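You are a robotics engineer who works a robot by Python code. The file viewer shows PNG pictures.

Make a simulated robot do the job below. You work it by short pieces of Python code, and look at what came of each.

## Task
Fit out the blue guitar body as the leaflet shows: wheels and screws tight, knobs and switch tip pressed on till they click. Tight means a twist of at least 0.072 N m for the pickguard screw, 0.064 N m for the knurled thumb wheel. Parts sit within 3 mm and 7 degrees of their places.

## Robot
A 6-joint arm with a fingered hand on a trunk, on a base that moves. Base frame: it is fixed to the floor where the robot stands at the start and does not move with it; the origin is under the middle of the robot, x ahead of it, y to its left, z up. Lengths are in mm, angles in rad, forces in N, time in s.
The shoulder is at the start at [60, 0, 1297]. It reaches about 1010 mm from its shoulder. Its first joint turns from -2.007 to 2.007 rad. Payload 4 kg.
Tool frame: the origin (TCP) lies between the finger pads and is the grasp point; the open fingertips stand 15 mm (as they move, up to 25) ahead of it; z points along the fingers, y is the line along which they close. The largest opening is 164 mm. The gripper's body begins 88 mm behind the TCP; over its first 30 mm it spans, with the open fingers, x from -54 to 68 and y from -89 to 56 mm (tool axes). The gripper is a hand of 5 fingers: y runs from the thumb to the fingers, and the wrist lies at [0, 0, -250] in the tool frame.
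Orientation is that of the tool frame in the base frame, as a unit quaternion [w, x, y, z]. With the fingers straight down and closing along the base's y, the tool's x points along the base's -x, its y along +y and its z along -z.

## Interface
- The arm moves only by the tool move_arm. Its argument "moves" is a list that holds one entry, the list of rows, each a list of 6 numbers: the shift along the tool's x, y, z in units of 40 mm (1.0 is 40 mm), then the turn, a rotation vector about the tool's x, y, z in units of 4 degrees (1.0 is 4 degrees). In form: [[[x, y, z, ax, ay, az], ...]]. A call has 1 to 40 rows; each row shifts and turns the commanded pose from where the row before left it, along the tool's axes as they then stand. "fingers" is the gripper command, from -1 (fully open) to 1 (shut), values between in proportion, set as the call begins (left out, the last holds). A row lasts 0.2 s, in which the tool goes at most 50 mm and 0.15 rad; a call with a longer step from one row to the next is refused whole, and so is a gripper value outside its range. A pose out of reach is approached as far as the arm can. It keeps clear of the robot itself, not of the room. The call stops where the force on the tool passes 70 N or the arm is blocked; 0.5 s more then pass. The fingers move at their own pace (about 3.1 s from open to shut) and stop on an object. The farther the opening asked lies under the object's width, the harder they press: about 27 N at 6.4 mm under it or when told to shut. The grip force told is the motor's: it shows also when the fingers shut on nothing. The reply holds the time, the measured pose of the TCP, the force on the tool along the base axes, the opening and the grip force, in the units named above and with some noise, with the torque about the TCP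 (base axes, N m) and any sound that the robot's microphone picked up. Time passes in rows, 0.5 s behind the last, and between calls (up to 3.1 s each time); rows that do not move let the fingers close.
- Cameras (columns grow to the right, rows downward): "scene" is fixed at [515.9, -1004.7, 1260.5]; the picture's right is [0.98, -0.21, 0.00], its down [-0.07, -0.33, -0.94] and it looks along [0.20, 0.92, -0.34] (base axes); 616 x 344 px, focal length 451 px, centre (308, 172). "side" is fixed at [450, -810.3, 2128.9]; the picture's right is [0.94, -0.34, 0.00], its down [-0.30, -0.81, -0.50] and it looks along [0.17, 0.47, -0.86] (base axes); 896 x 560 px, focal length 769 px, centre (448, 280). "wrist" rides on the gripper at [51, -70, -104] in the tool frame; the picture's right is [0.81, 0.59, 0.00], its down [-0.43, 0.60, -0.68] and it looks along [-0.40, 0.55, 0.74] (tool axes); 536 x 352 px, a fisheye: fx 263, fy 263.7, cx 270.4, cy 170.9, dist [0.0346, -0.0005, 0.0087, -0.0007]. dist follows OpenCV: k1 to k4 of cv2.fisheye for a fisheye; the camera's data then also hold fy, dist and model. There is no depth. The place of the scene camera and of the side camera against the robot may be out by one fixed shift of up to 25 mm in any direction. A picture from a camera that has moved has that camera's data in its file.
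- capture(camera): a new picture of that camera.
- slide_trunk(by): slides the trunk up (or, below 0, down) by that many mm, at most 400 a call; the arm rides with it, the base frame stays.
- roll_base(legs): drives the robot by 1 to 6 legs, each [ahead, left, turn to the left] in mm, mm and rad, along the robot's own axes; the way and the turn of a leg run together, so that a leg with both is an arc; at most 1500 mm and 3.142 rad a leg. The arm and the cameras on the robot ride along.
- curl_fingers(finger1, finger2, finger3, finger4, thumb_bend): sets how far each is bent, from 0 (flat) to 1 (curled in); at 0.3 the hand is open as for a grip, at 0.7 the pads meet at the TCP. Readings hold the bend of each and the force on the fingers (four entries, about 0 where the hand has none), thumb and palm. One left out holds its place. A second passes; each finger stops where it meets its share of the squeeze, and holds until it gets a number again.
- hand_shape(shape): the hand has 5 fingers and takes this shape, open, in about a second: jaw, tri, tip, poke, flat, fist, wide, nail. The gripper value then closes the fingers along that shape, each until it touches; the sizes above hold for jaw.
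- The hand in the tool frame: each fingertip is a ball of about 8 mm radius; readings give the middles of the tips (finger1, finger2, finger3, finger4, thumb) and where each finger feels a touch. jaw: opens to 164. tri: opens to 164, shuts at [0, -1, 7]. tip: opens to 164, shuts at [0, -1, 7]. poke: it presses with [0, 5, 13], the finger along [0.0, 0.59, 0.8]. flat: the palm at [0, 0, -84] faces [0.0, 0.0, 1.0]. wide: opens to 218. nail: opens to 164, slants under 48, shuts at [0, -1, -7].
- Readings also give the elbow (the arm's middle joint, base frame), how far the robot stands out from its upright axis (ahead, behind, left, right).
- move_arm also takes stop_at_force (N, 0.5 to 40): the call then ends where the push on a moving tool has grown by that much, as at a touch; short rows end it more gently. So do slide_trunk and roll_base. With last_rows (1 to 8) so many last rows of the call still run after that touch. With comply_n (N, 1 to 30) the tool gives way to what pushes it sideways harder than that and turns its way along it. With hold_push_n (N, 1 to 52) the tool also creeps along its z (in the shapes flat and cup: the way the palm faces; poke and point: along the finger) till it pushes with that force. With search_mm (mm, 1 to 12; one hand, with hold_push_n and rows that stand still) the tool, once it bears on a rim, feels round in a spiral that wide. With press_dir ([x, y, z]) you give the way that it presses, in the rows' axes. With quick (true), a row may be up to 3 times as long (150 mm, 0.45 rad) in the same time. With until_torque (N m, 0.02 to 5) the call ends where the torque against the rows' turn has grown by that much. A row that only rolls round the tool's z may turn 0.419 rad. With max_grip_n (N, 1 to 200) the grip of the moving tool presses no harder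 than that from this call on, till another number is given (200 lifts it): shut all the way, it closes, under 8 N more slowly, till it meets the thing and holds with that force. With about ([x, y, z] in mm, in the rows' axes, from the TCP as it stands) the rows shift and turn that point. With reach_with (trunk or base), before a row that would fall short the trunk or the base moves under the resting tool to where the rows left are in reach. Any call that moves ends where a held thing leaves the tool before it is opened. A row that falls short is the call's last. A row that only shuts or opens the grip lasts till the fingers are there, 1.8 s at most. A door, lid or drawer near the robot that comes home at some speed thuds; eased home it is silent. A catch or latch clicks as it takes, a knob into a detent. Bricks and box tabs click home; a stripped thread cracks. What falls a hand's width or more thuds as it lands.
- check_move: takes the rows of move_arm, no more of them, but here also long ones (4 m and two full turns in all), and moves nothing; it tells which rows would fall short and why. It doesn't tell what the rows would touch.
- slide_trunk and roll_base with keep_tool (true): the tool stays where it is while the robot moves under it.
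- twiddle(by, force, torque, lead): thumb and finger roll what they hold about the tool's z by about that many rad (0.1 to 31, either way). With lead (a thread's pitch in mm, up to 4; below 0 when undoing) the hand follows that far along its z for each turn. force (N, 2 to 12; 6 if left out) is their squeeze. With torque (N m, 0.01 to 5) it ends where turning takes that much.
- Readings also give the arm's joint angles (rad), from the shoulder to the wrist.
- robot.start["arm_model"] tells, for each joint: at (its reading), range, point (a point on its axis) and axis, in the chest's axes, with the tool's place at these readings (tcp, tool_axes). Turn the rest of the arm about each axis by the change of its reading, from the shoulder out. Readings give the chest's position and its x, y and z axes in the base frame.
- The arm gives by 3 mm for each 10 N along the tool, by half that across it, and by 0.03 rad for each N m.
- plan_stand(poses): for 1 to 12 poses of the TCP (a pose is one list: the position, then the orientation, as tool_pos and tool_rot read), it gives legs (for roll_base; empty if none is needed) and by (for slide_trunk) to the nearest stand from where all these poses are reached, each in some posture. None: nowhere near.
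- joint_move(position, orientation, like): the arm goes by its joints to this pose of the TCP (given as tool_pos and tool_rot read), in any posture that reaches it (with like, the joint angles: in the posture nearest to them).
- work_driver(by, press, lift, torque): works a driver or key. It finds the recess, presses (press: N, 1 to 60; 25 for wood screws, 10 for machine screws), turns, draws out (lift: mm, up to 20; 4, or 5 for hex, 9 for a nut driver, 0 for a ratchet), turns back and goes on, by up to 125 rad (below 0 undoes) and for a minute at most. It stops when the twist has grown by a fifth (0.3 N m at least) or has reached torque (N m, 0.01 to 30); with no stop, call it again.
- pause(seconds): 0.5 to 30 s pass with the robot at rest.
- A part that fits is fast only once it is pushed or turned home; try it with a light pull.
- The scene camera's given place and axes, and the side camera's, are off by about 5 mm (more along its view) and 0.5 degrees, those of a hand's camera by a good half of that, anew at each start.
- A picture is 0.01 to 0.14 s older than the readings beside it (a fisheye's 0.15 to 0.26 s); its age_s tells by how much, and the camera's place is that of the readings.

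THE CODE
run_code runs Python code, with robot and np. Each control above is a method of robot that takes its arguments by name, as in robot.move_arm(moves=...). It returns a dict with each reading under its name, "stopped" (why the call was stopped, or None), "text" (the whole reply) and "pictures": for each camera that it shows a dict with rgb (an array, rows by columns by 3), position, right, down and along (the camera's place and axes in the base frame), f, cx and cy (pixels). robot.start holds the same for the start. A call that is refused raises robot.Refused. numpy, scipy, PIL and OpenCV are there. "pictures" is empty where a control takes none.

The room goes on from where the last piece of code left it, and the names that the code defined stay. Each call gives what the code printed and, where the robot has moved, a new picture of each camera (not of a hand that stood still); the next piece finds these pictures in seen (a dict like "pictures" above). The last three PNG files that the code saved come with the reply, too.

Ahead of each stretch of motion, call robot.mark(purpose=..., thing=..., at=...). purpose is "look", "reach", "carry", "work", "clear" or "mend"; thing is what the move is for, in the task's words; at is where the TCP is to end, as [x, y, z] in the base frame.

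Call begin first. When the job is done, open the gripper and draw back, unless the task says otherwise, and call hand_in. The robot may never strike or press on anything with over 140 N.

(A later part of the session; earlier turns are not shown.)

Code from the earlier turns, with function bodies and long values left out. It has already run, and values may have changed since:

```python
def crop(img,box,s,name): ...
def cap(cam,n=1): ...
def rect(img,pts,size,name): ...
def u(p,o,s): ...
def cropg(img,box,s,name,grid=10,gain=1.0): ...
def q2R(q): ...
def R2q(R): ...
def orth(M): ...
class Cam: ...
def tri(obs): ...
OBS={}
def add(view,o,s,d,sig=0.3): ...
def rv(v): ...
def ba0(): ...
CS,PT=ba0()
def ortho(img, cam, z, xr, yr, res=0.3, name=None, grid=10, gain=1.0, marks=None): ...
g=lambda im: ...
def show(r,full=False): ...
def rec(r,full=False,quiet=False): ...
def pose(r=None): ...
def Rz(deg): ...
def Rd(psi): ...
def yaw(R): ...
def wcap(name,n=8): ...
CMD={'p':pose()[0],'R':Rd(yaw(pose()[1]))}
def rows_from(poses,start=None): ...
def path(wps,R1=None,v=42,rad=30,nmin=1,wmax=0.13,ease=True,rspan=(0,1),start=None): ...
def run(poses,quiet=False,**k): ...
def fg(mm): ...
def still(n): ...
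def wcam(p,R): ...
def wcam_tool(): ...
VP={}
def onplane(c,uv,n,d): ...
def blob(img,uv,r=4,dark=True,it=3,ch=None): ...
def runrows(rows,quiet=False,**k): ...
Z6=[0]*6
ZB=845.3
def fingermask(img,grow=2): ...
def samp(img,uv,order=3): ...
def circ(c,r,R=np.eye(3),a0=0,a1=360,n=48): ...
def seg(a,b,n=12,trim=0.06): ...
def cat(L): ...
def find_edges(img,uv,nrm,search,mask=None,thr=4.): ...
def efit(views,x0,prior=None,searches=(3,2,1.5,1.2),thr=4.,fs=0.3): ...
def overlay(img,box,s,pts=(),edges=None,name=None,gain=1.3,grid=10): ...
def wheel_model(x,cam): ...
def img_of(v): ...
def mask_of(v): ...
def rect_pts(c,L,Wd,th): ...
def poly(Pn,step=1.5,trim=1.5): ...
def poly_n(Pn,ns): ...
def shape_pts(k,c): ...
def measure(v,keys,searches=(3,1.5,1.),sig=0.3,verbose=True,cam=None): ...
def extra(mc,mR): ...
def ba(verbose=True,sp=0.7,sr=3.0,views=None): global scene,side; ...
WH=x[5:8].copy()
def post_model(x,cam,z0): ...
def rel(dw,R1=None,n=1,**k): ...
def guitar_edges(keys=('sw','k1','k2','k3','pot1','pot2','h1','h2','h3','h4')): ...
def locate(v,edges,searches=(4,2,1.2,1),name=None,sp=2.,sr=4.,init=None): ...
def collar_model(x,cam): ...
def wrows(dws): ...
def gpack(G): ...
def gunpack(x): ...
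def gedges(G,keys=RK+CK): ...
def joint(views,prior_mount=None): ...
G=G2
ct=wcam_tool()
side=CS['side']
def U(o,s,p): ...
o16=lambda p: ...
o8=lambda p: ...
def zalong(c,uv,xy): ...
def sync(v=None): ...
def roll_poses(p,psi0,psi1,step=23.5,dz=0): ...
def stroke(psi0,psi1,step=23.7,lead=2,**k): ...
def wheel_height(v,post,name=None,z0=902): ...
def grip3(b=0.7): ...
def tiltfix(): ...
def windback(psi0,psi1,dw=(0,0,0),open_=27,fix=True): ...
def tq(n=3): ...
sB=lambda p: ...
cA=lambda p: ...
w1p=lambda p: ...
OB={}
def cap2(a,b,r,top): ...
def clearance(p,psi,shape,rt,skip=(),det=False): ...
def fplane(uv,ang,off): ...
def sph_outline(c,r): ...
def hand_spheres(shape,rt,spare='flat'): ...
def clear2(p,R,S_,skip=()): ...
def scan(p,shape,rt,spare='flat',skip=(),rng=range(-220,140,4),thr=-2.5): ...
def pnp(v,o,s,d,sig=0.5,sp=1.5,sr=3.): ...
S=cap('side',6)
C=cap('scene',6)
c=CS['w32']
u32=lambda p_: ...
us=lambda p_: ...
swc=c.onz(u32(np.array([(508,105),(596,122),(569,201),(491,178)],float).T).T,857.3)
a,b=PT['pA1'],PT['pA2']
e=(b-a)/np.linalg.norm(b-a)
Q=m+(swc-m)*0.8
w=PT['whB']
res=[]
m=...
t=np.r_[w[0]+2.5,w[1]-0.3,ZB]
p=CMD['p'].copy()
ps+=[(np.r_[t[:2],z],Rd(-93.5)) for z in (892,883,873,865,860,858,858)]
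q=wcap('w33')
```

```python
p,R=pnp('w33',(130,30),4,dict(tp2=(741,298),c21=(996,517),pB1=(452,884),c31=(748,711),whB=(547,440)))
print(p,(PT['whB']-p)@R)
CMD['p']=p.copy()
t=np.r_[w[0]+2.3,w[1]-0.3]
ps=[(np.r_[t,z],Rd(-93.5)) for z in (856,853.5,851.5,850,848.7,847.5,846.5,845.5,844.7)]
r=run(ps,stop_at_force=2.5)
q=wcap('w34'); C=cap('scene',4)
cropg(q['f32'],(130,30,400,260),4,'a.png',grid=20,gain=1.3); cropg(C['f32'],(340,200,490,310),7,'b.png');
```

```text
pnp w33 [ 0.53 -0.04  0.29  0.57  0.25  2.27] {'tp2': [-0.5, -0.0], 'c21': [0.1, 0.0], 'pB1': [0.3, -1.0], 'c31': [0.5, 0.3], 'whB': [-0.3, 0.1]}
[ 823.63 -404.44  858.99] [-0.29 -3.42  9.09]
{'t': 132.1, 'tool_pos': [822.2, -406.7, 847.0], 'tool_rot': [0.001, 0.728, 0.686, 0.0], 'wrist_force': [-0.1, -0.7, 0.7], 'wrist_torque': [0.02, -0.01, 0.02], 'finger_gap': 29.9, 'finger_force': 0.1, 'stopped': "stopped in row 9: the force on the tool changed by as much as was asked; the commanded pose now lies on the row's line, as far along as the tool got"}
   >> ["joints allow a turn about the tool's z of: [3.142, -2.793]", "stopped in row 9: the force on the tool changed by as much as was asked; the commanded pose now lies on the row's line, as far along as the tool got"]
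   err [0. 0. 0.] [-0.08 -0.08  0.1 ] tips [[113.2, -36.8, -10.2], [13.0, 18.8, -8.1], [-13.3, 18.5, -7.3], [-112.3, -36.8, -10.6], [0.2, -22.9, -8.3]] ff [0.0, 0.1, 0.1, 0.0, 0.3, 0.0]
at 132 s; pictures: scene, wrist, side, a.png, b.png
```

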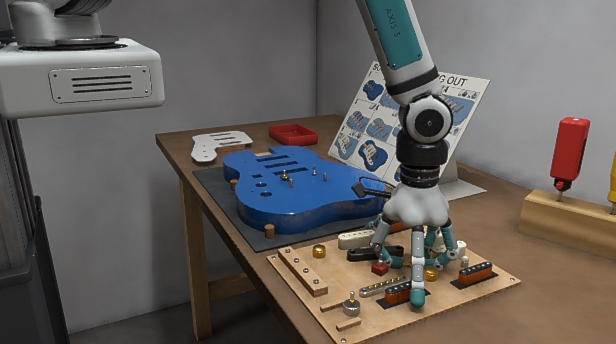

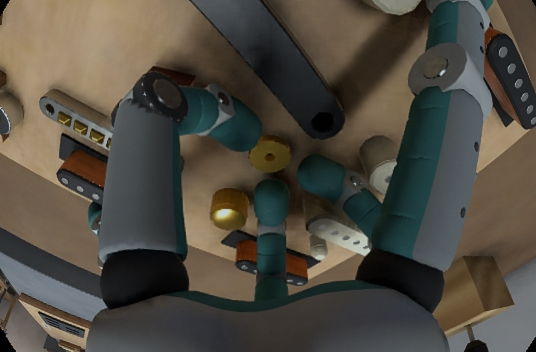

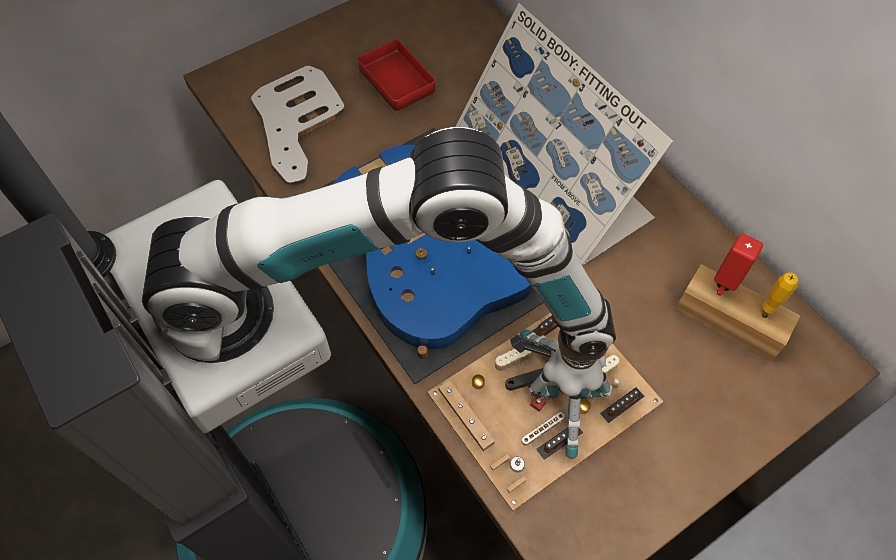

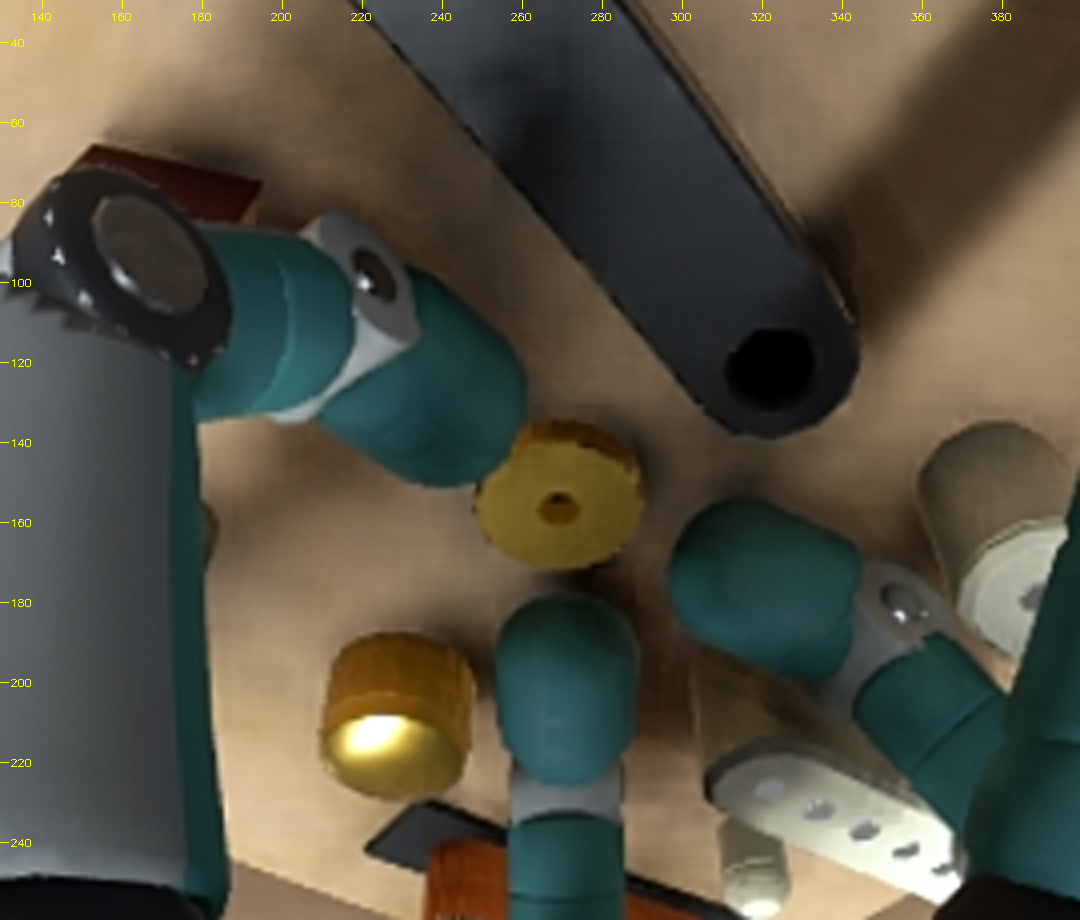

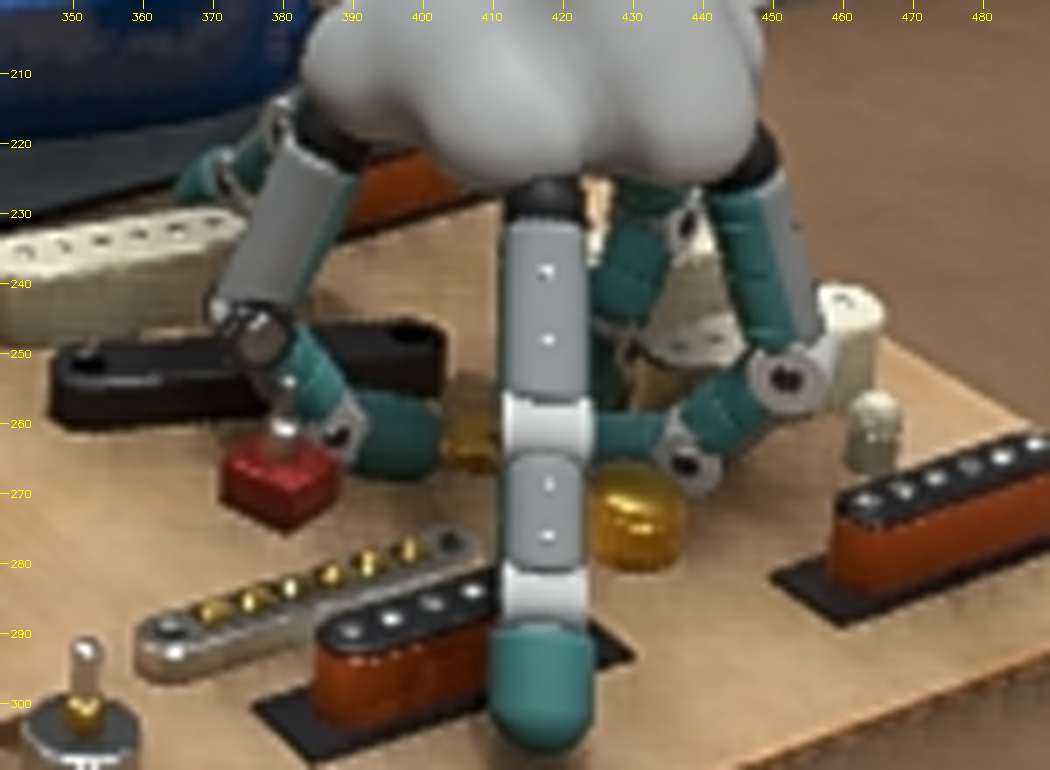

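```python
r=runrows([Z6]*5,fingers=1,max_grip_n=5,hold_push_n=3)
robot.mark(purpose='carry',thing='knurled thumb wheel',at=[735.5,-67,902])
if 12<r['finger_gap']<21:
    p=CMD['p'].copy()
    r=run([(p+[0,0,dz],CMD['R']) for dz in (4,12,20,28,38,50)])
q=wcap('w35'); C=cap('scene',4)
cropg(q['f32'],(210,85,340,205),7,'a.png',grid=20,gain=1.4); cropg(C['f32'],(340,200,490,310),7,'b.png');
```

```text
{'t': 134.3, 'tool_pos': [821.7, -405.6, 848.4], 'tool_rot': [-0.001, 0.727, 0.687, -0.002], 'wrist_force': [-0.7, -0.6, 6.5], 'wrist_torque': [0.09, 0.2, -0.01], 'finger_gap': 16.7, 'finger_force': 5.0, 'stopped': None}
   >> ['mean force: [-0.31, 0.23, 5.17]', 'touch: [[103.7, -33.8, 3.0], [5.4, 9.0, -2.3], [-5.0, 9.7, -2.0], [-104.9, -33.5, 3.2], [1.9, -10.9, -2.7]]', "joints allow a turn about the tool's z of: [3.142, -2.793]"]
   tips [[103.6, -33.9, -2.5], [9.1, 13.1, -7.9], [-8.5, 13.0, -7.3], [-105.3, -34.1, -4.0], [0.0, -16.1, -8.2]] ff [3.5, 2.3, 2.0, 2.9, 3.1, 0.0] tilt [-0.07  0.25  0.26]
{'t': 135.8, 'tool_pos': [821.2, -406.8, 896.8], 'tool_rot': [0.002, 0.727, 0.686, 0.0], 'wrist_force': [-0.1, 0.0, 0.0], 'wrist_torque': [-0.01, 0.0, 0.0], 'finger_gap': 16.7, 'finger_force': 5.4, 'stopped': None}
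   >> ['touch: [-, [4.5, 8.7, -2.2], [-4.0, 9.8, -2.2], -, [2.3, -10.9, -1.9]]', "joints allow a turn about the tool's z of: [3.142, -2.793]"]
   err [-0.5 -1.2 -1.6] [-0.17 -0.16  0.18] tips [[99.4, -32.5, -0.5], [9.1, 13.1, -7.9], [-8.5, 13.0, -7.3], [-100.6, -33.2, -0.4], [0.0, -16.1, -8.2]] ff [0.1, 2.3, 2.0, 0.0, 3.0, 0.1]
at 136 s; pictures: scene, wrist, side, a.png, b.png
```

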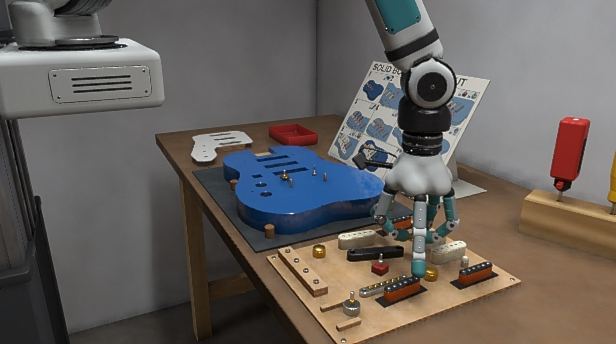

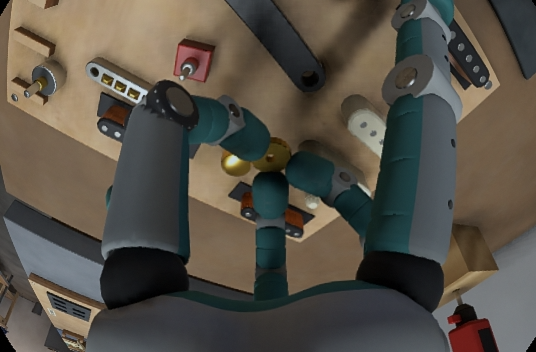

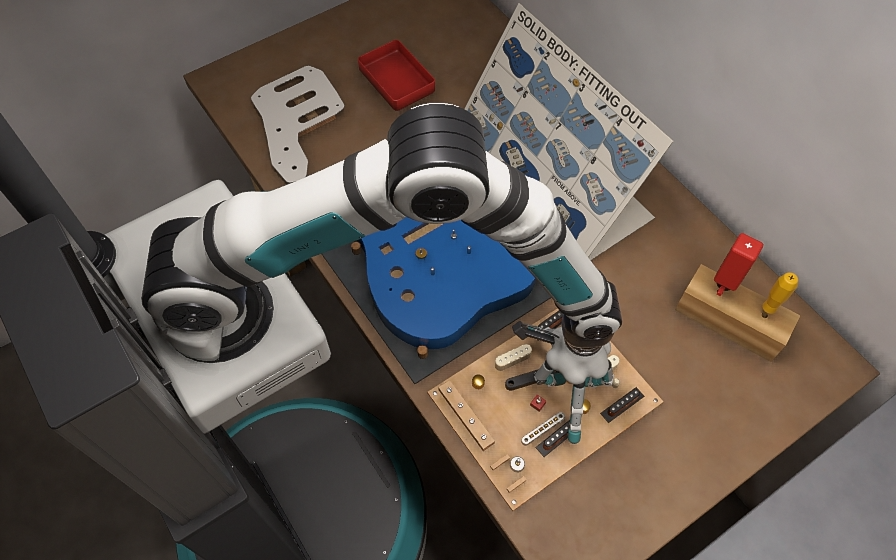

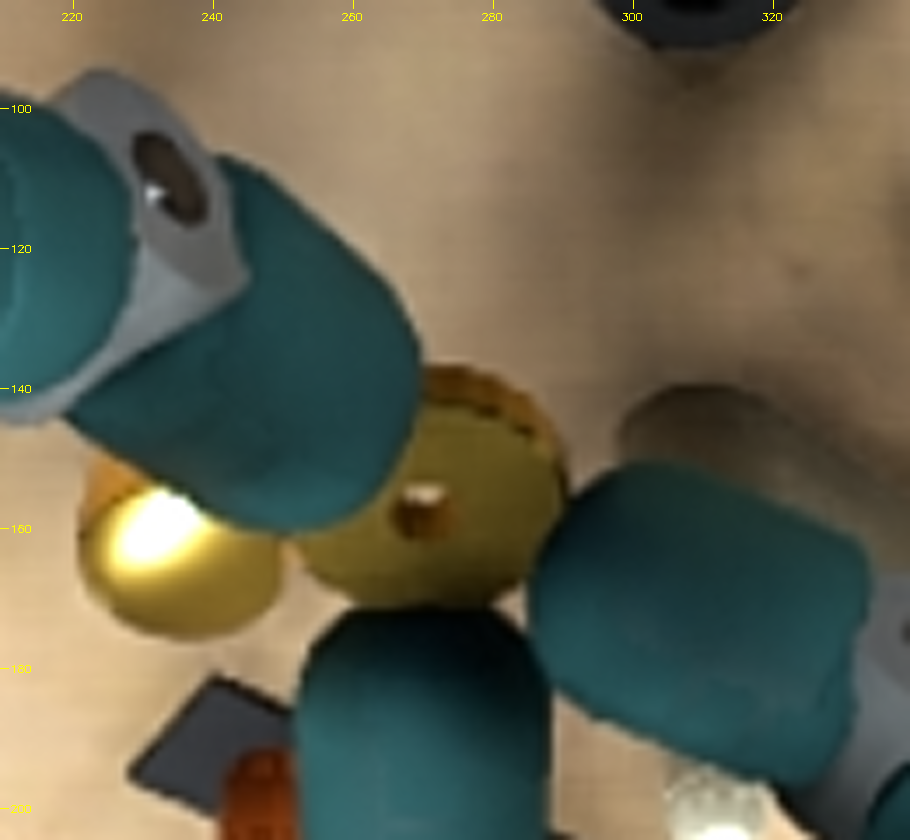

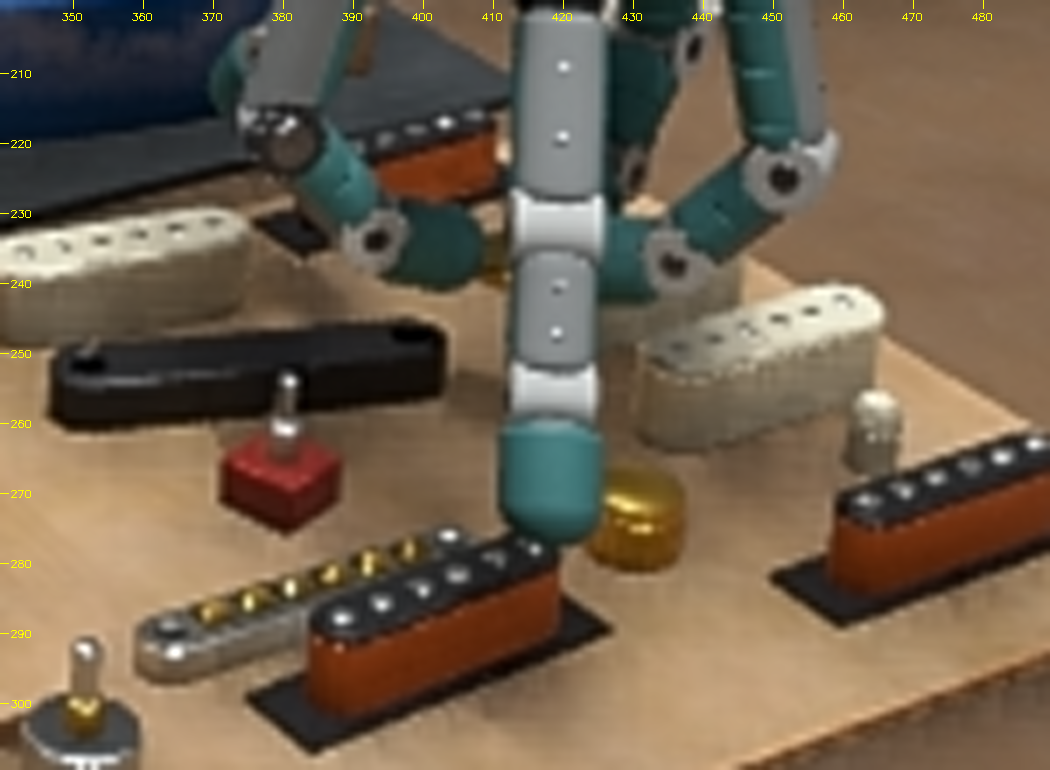

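```python
t=PT['post2']; p=CMD['p']
ps=path([(p[0]-3,p[1]+25,960),(t[0]+3,t[1]-35,960),(t[0],t[1],921)],Rd(-93.5),v=40,rad=40)
r=run(ps+[ps[-1]]*1)
q=wcap('w36')
p,R=locate('w36',gedges(G),name='a.png')
def wheel_in_hand(v,name=None):
    img=img_of(v); h=blob(img,(271,157.5),6.5); c0=onplane(ct,h,(0,1,0),.4)
    x,sd,D,rms=efit([(img,fingermask(img,1),lambda x:wheel_model(x,ct))],np.r_[c0,0,0,WH],prior=lambda x:np.r_[(x[5:8]-WH)/.02,(x[1]-.4)/.3,x[3:5]/.05],searches=(1.5,1,1),thr=3); print(h,x,np.degrees(x[3:5]))
    if name: overlay(img,(235,100,315,190),11,[ct.proj(wheel_model(x,ct)[1]),CS[v].proj(circ(np.r_[PT['post2'][:2],895.6],5.3)[0])],D[0],name=name,gain=2)
    return x[:3]+[0,0,4.6]
h=wheel_in_hand('w36','b.png'); print('post - wheel',PT['post2']-(p+R@h))
```

```text
{'t': 139.5, 'tool_pos': [736.5, -67.5, 917.0], 'tool_rot': [0.002, 0.727, 0.686, -0.001], 'wrist_force': [-0.6, -0.1, -0.3], 'wrist_torque': [0.02, -0.01, 0.02], 'finger_gap': 15.3, 'finger_force': 4.9, 'stopped': None}
   >> ['touch: [-, [4.9, 9.3, -1.7], [-3.9, 10.8, -0.5], -, [2.7, -10.0, -1.0]]', "joints allow a turn about the tool's z of: [2.443, -3.491]"]
   err [ 1.   -0.45 -4.  ] [-0.25 -0.07  0.18] tips [[99.4, -32.5, -0.5], [9.1, 13.1, -7.9], [-9.1, 12.9, -6.3], [-100.6, -33.2, -0.4], [-0.3, -14.6, -7.1]] ff [0.0, 2.6, 2.0, 0.0, 2.8, 0.0]
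locate w36 [-0.68  1.08  0.12  2.86 -0.05 -1.18] [0.09 0.05 0.16 1.35 1.59 0.56] rms 0.37 n 123
[271.13 158.41] [-0.27  0.75 -2.08  0.03  0.11 10.69  2.55  4.5 ] [1.63 6.2 ]
post - wheel [-1.06 -0.31 -1.5 ]
at 140 s; pictures: scene, wrist, side, a.png, b.png
```

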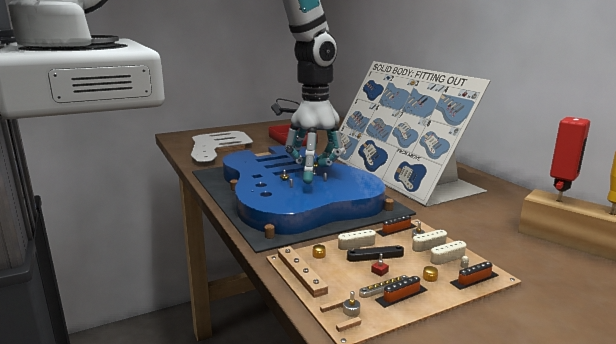

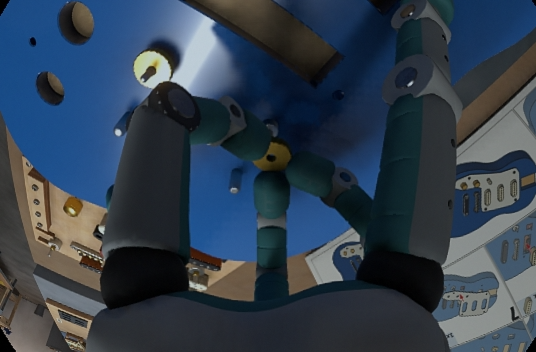

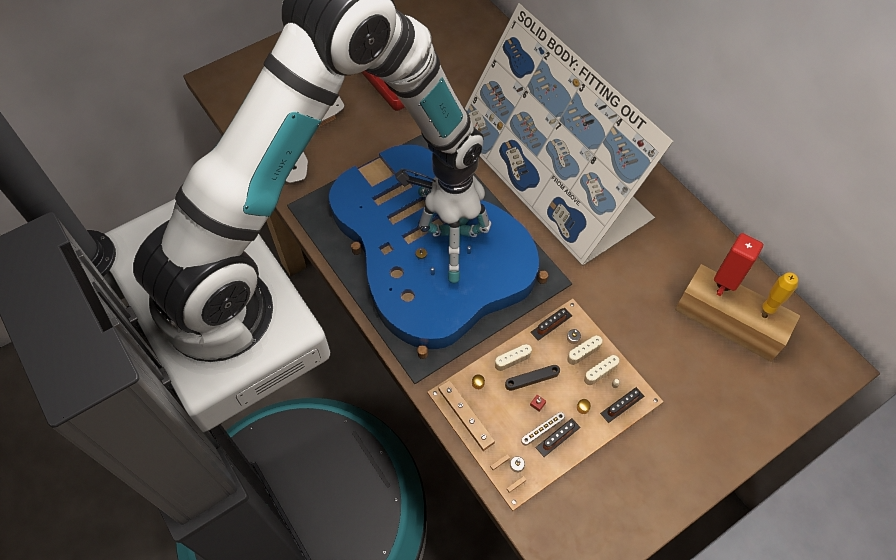

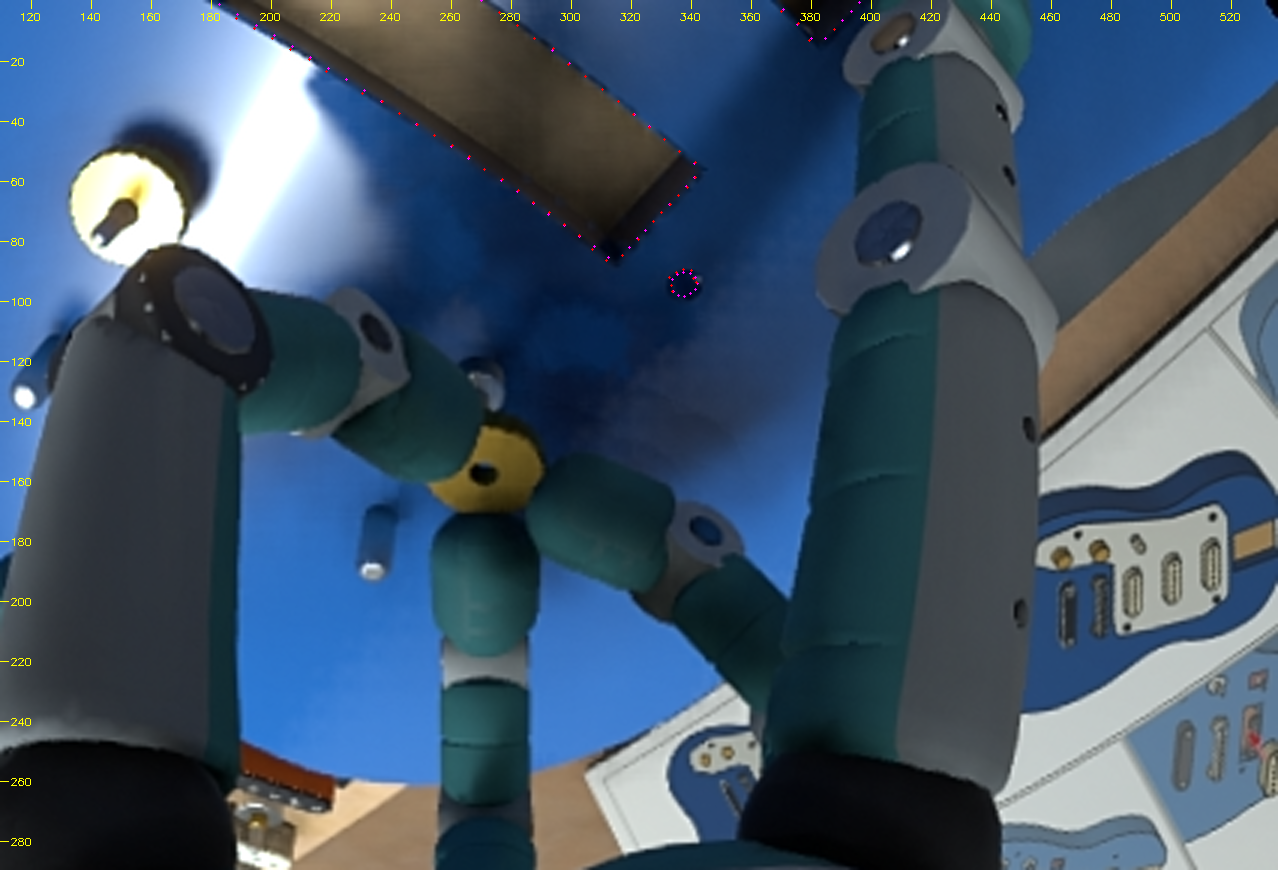

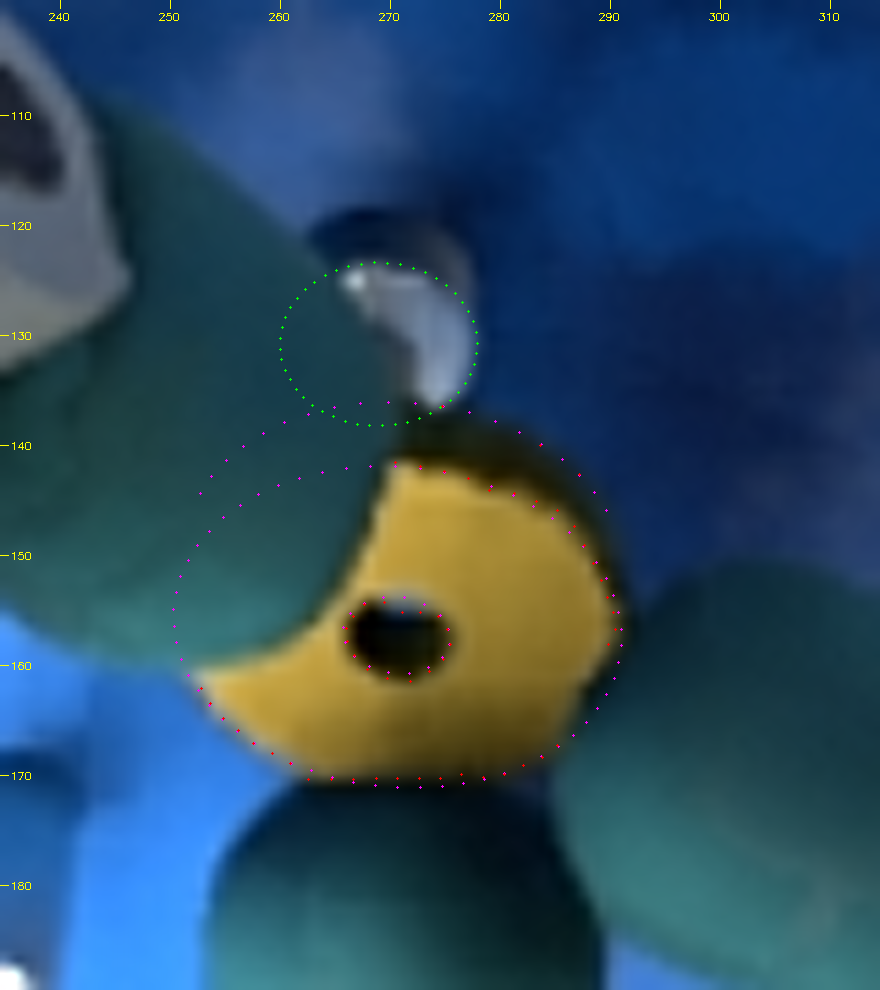

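```python
p=CMD['p'].copy(); d=np.array([-0.8,-0.6,0])
ps=[(p+d,CMD['R'])]+[(p+d+[0,0,-dz],CMD['R']) for dz in [0.8,1.6,2.4,3.2,4,5,6.2,7.6,9,10.4,11.8,13,14,15,15.8,16.5]]
r=run(ps,stop_at_force=3.0)
q=wcap('w37')
p,R=locate('w37',gedges(G)); print(p-PT['post2'])
cropg(q['f32'],(235,100,315,190),11,'b.png',gain=2);
```

```text
{'t': 141.8, 'tool_pos': [734.8, -67.5, 914.8], 'tool_rot': [0.002, 0.727, 0.686, -0.001], 'wrist_force': [0.7, 1.6, 0.4], 'wrist_torque': [0.01, 0.01, 0.02], 'finger_gap': 15.4, 'finger_force': 5.2, 'stopped': "stopped in row 9: the force on the tool changed by as much as was asked; the commanded pose now lies on the row's line, as far along as the tool got"}
   >> ['touch: [-, [4.0, 9.7, -0.9], [-4.3, 9.3, -1.0], -, [-1.1, -10.2, -1.3]]', "joints allow a turn about the tool's z of: [2.443, -3.491]", "stopped in row 9: the force on the tool changed by as much as was asked; the commanded pose now lies on the row's line, as far along as the tool got"]
   err [0. 0. 0.] [-0.25 -0.07  0.18] tips [[99.4, -32.5, -0.5], [9.0, 13.9, -8.6], [-8.8, 13.1, -7.9], [-100.6, -33.2, -0.4], [-0.3, -14.6, -7.1]] ff [0.0, 3.1, 2.0, 0.1, 2.7, 0.1]
locate w37 [-0.43 -0.86 -0.45  3.43  1.13 -1.59] [0.09 0.05 0.15 1.36 1.59 0.57] rms 0.37 n 123
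[-1.13 -1.31  1.25]
at 142 s; pictures: scene, wrist, side, b.png
```

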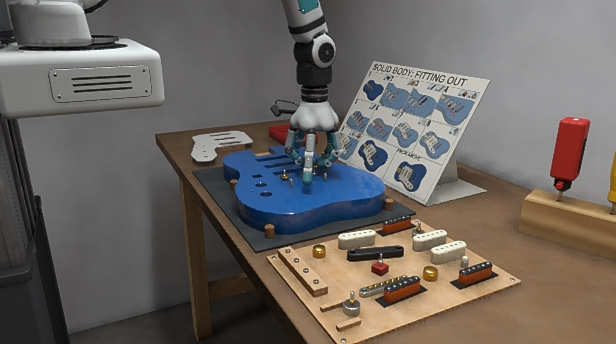

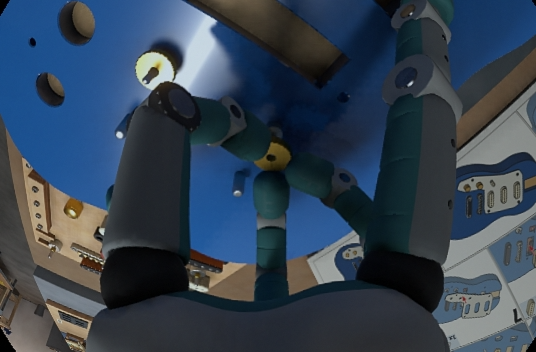

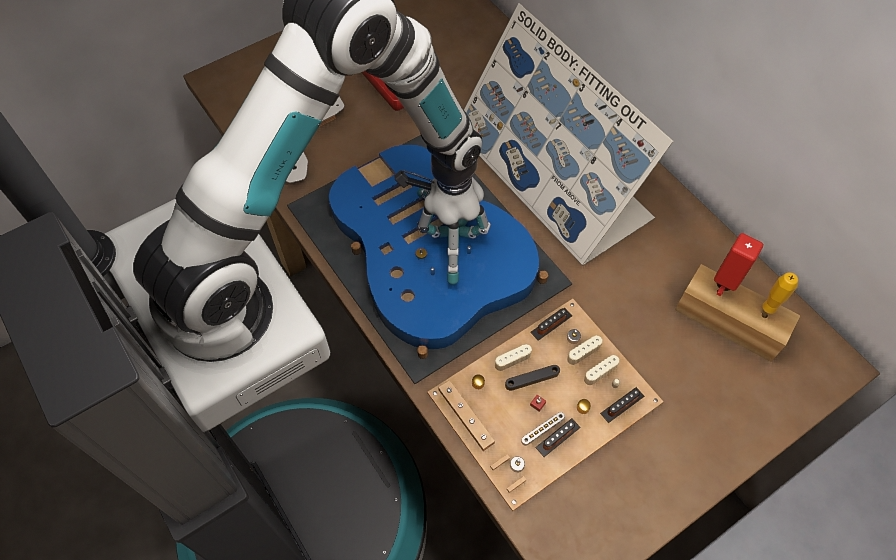

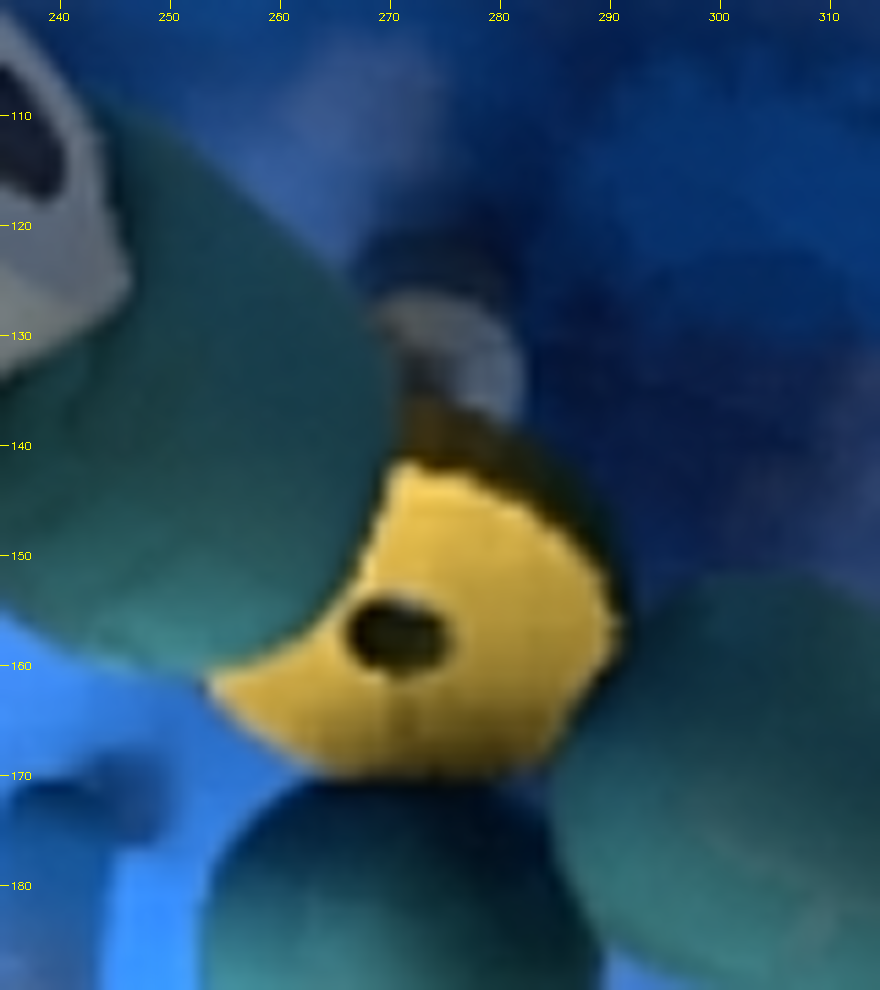

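```python
p=CMD['p'].copy(); d=np.array([0.6,1.2,0])
ps=[(p+d*.6,CMD['R']),(p+d+[0,0,-.3],CMD['R'])]+[(p+d+[0,0,-dz],CMD['R']) for dz in np.arange(1,14.1,1.0)]
r=run(ps,stop_at_force=3.5)
q=wcap('w38')
p,R=locate('w38',gedges(G)); print(p-PT['post2'])
cropg(q['f32'],(235,100,315,190),11,'b.png',gain=2);
```

```text
{'t': 145.8, 'tool_pos': [735.1, -66.5, 901.3], 'tool_rot': [0.003, 0.727, 0.686, 0.0], 'wrist_force': [0.9, 1.6, 0.0], 'wrist_torque': [0.01, -0.02, -0.01], 'finger_gap': 17.1, 'finger_force': 4.9, 'stopped': "stopped in row 16: the force on the tool changed by as much as was asked; the commanded pose now lies on the row's line, as far along as the tool got"}
   >> ['touch: [-, [5.4, 11.0, -0.7], [-2.8, 10.3, -0.6], -, [0.4, -9.7, -1.1]]', "joints allow a turn about the tool's z of: [2.443, -3.491]", "stopped in row 16: the force on the tool changed by as much as was asked; the commanded pose now lies on the row's line, as far along as the tool got"]
   err [0. 0. 0.] [-0.25 -0.24  0.18] tips [[99.4, -32.5, -0.5], [9.8, 13.8, -7.8], [-8.8, 13.1, -7.9], [-100.6, -33.2, -0.4], [0.0, -15.1, -7.3]] ff [0.0, 3.7, 2.0, 0.1, 3.0, 0.0]
locate w38 [-0.85 -1.34  0.63  1.58  0.19 -3.5 ] [0.08 0.04 0.14 1.31 1.58 0.61] rms 0.39 n 133
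[ -1.25  -0.79 -11.17]
at 146 s; pictures: scene, wrist, side, b.png
```

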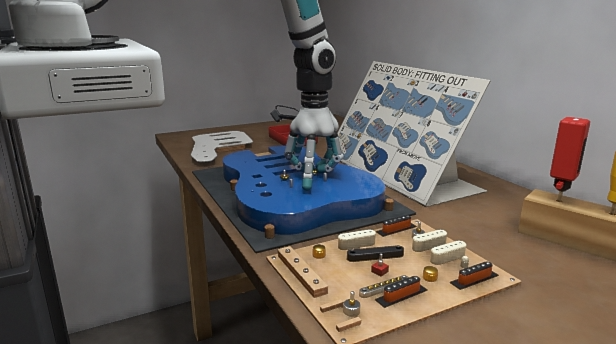

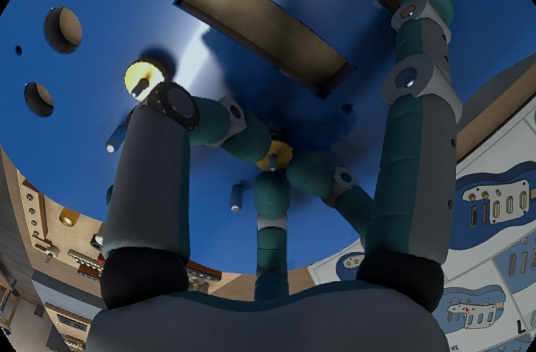

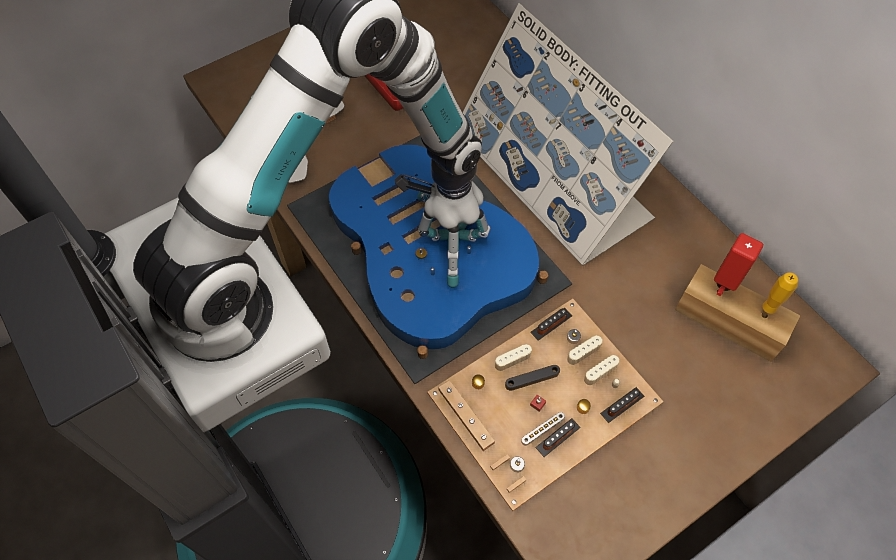

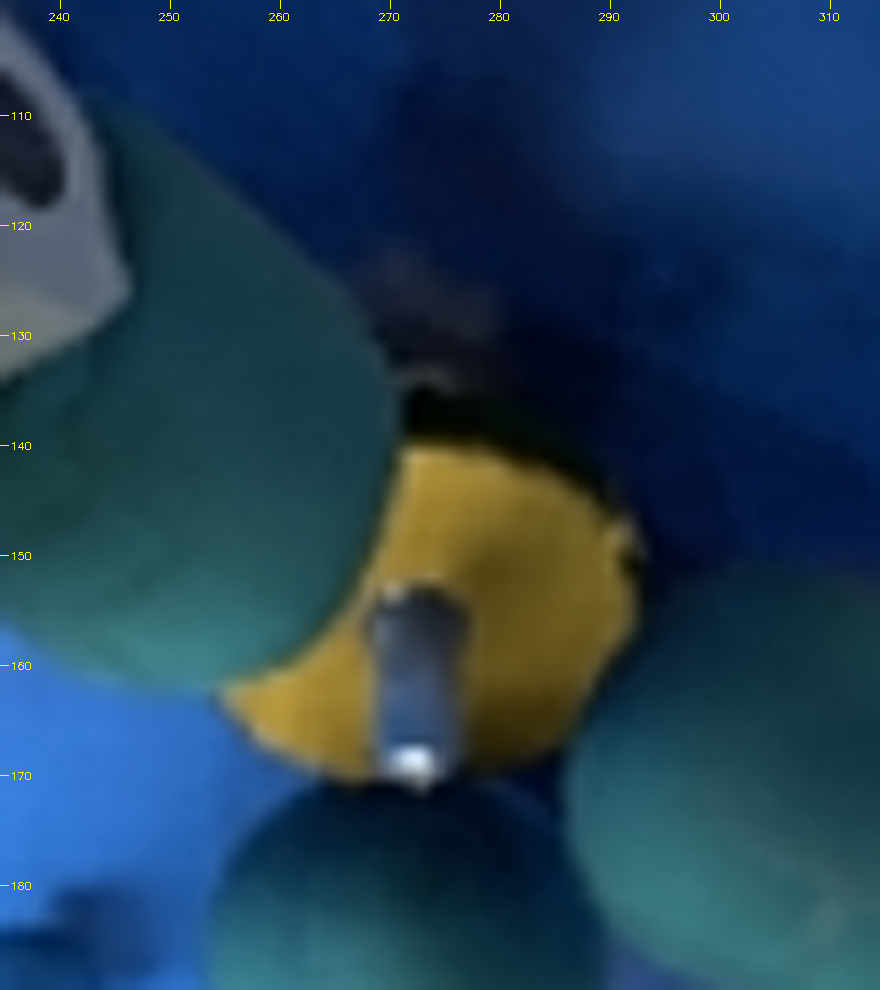

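```python
robot.mark(purpose='work',thing='knurled thumb wheel',at=[735.5,-67,907])
CMD['p']=VP['w38'][0].copy()+[0.3,0.3,0]; CMD['R']=pose()[1]
p=np.r_[PT['post2'][:2],CMD['p'][2]]
ps=still(2)+[(p+[0,0,dz],Rd(-93.5)) for dz in (4,14,25,32)]
r=run(ps,fingers=fg(30),quiet=True)
r=rec(robot.hand_shape(shape='tip'),quiet=True)
p=CMD['p'].copy()
ps=roll_poses(p,-93.5,103,step=18)+[(np.r_[p[:2],z],Rd(103)) for z in (930,922,914,910,908.7,908.7)]
r=run(ps,fingers=fg(28),max_grip_n=6)
q=wcap('w39'); p,R=locate('w39',gedges(G),name='a.png'); print(p-PT['post2'])
wheel_height('w39','post2','b.png',903);
```

```text
{'t': 153.0, 'tool_pos': [736.9, -66.1, 908.2], 'tool_rot': [0.001, 0.781, -0.625, 0.0], 'wrist_force': [-0.4, 0.7, 0.5], 'wrist_torque': [-0.01, -0.02, 0.0], 'finger_gap': 26.4, 'finger_force': 0.1, 'stopped': None}
   >> ["joints allow a turn about the tool's z of: [5.934, 0.0]"]
   err [ 1.4   0.95 -0.5 ] [-0.09  0.07 -0.34] tips [[108.5, -34.6, -7.3], [13.4, 18.8, 6.9], [-13.2, 18.4, 6.1], [-108.3, -35.0, -7.0], [-0.6, -21.2, 7.4]] ff [0.1, 0.0, 0.0, 0.0, 0.1, 0.0]
locate w39 [ 0.09 -1.08  0.89  2.72  2.31  0.22] [0.16 0.16 0.26 1.16 1.25 1.11] rms 0.25 n 124
[ 1.49 -0.13 -4.01]
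w39 wheel top [735.55 -67.01 904.18] [0.07 0.04 0.12] tip [735.45 -67.17 913.31] len 9.133953265459809
at 153 s; pictures: scene, wrist, side, a.png, b.png
```

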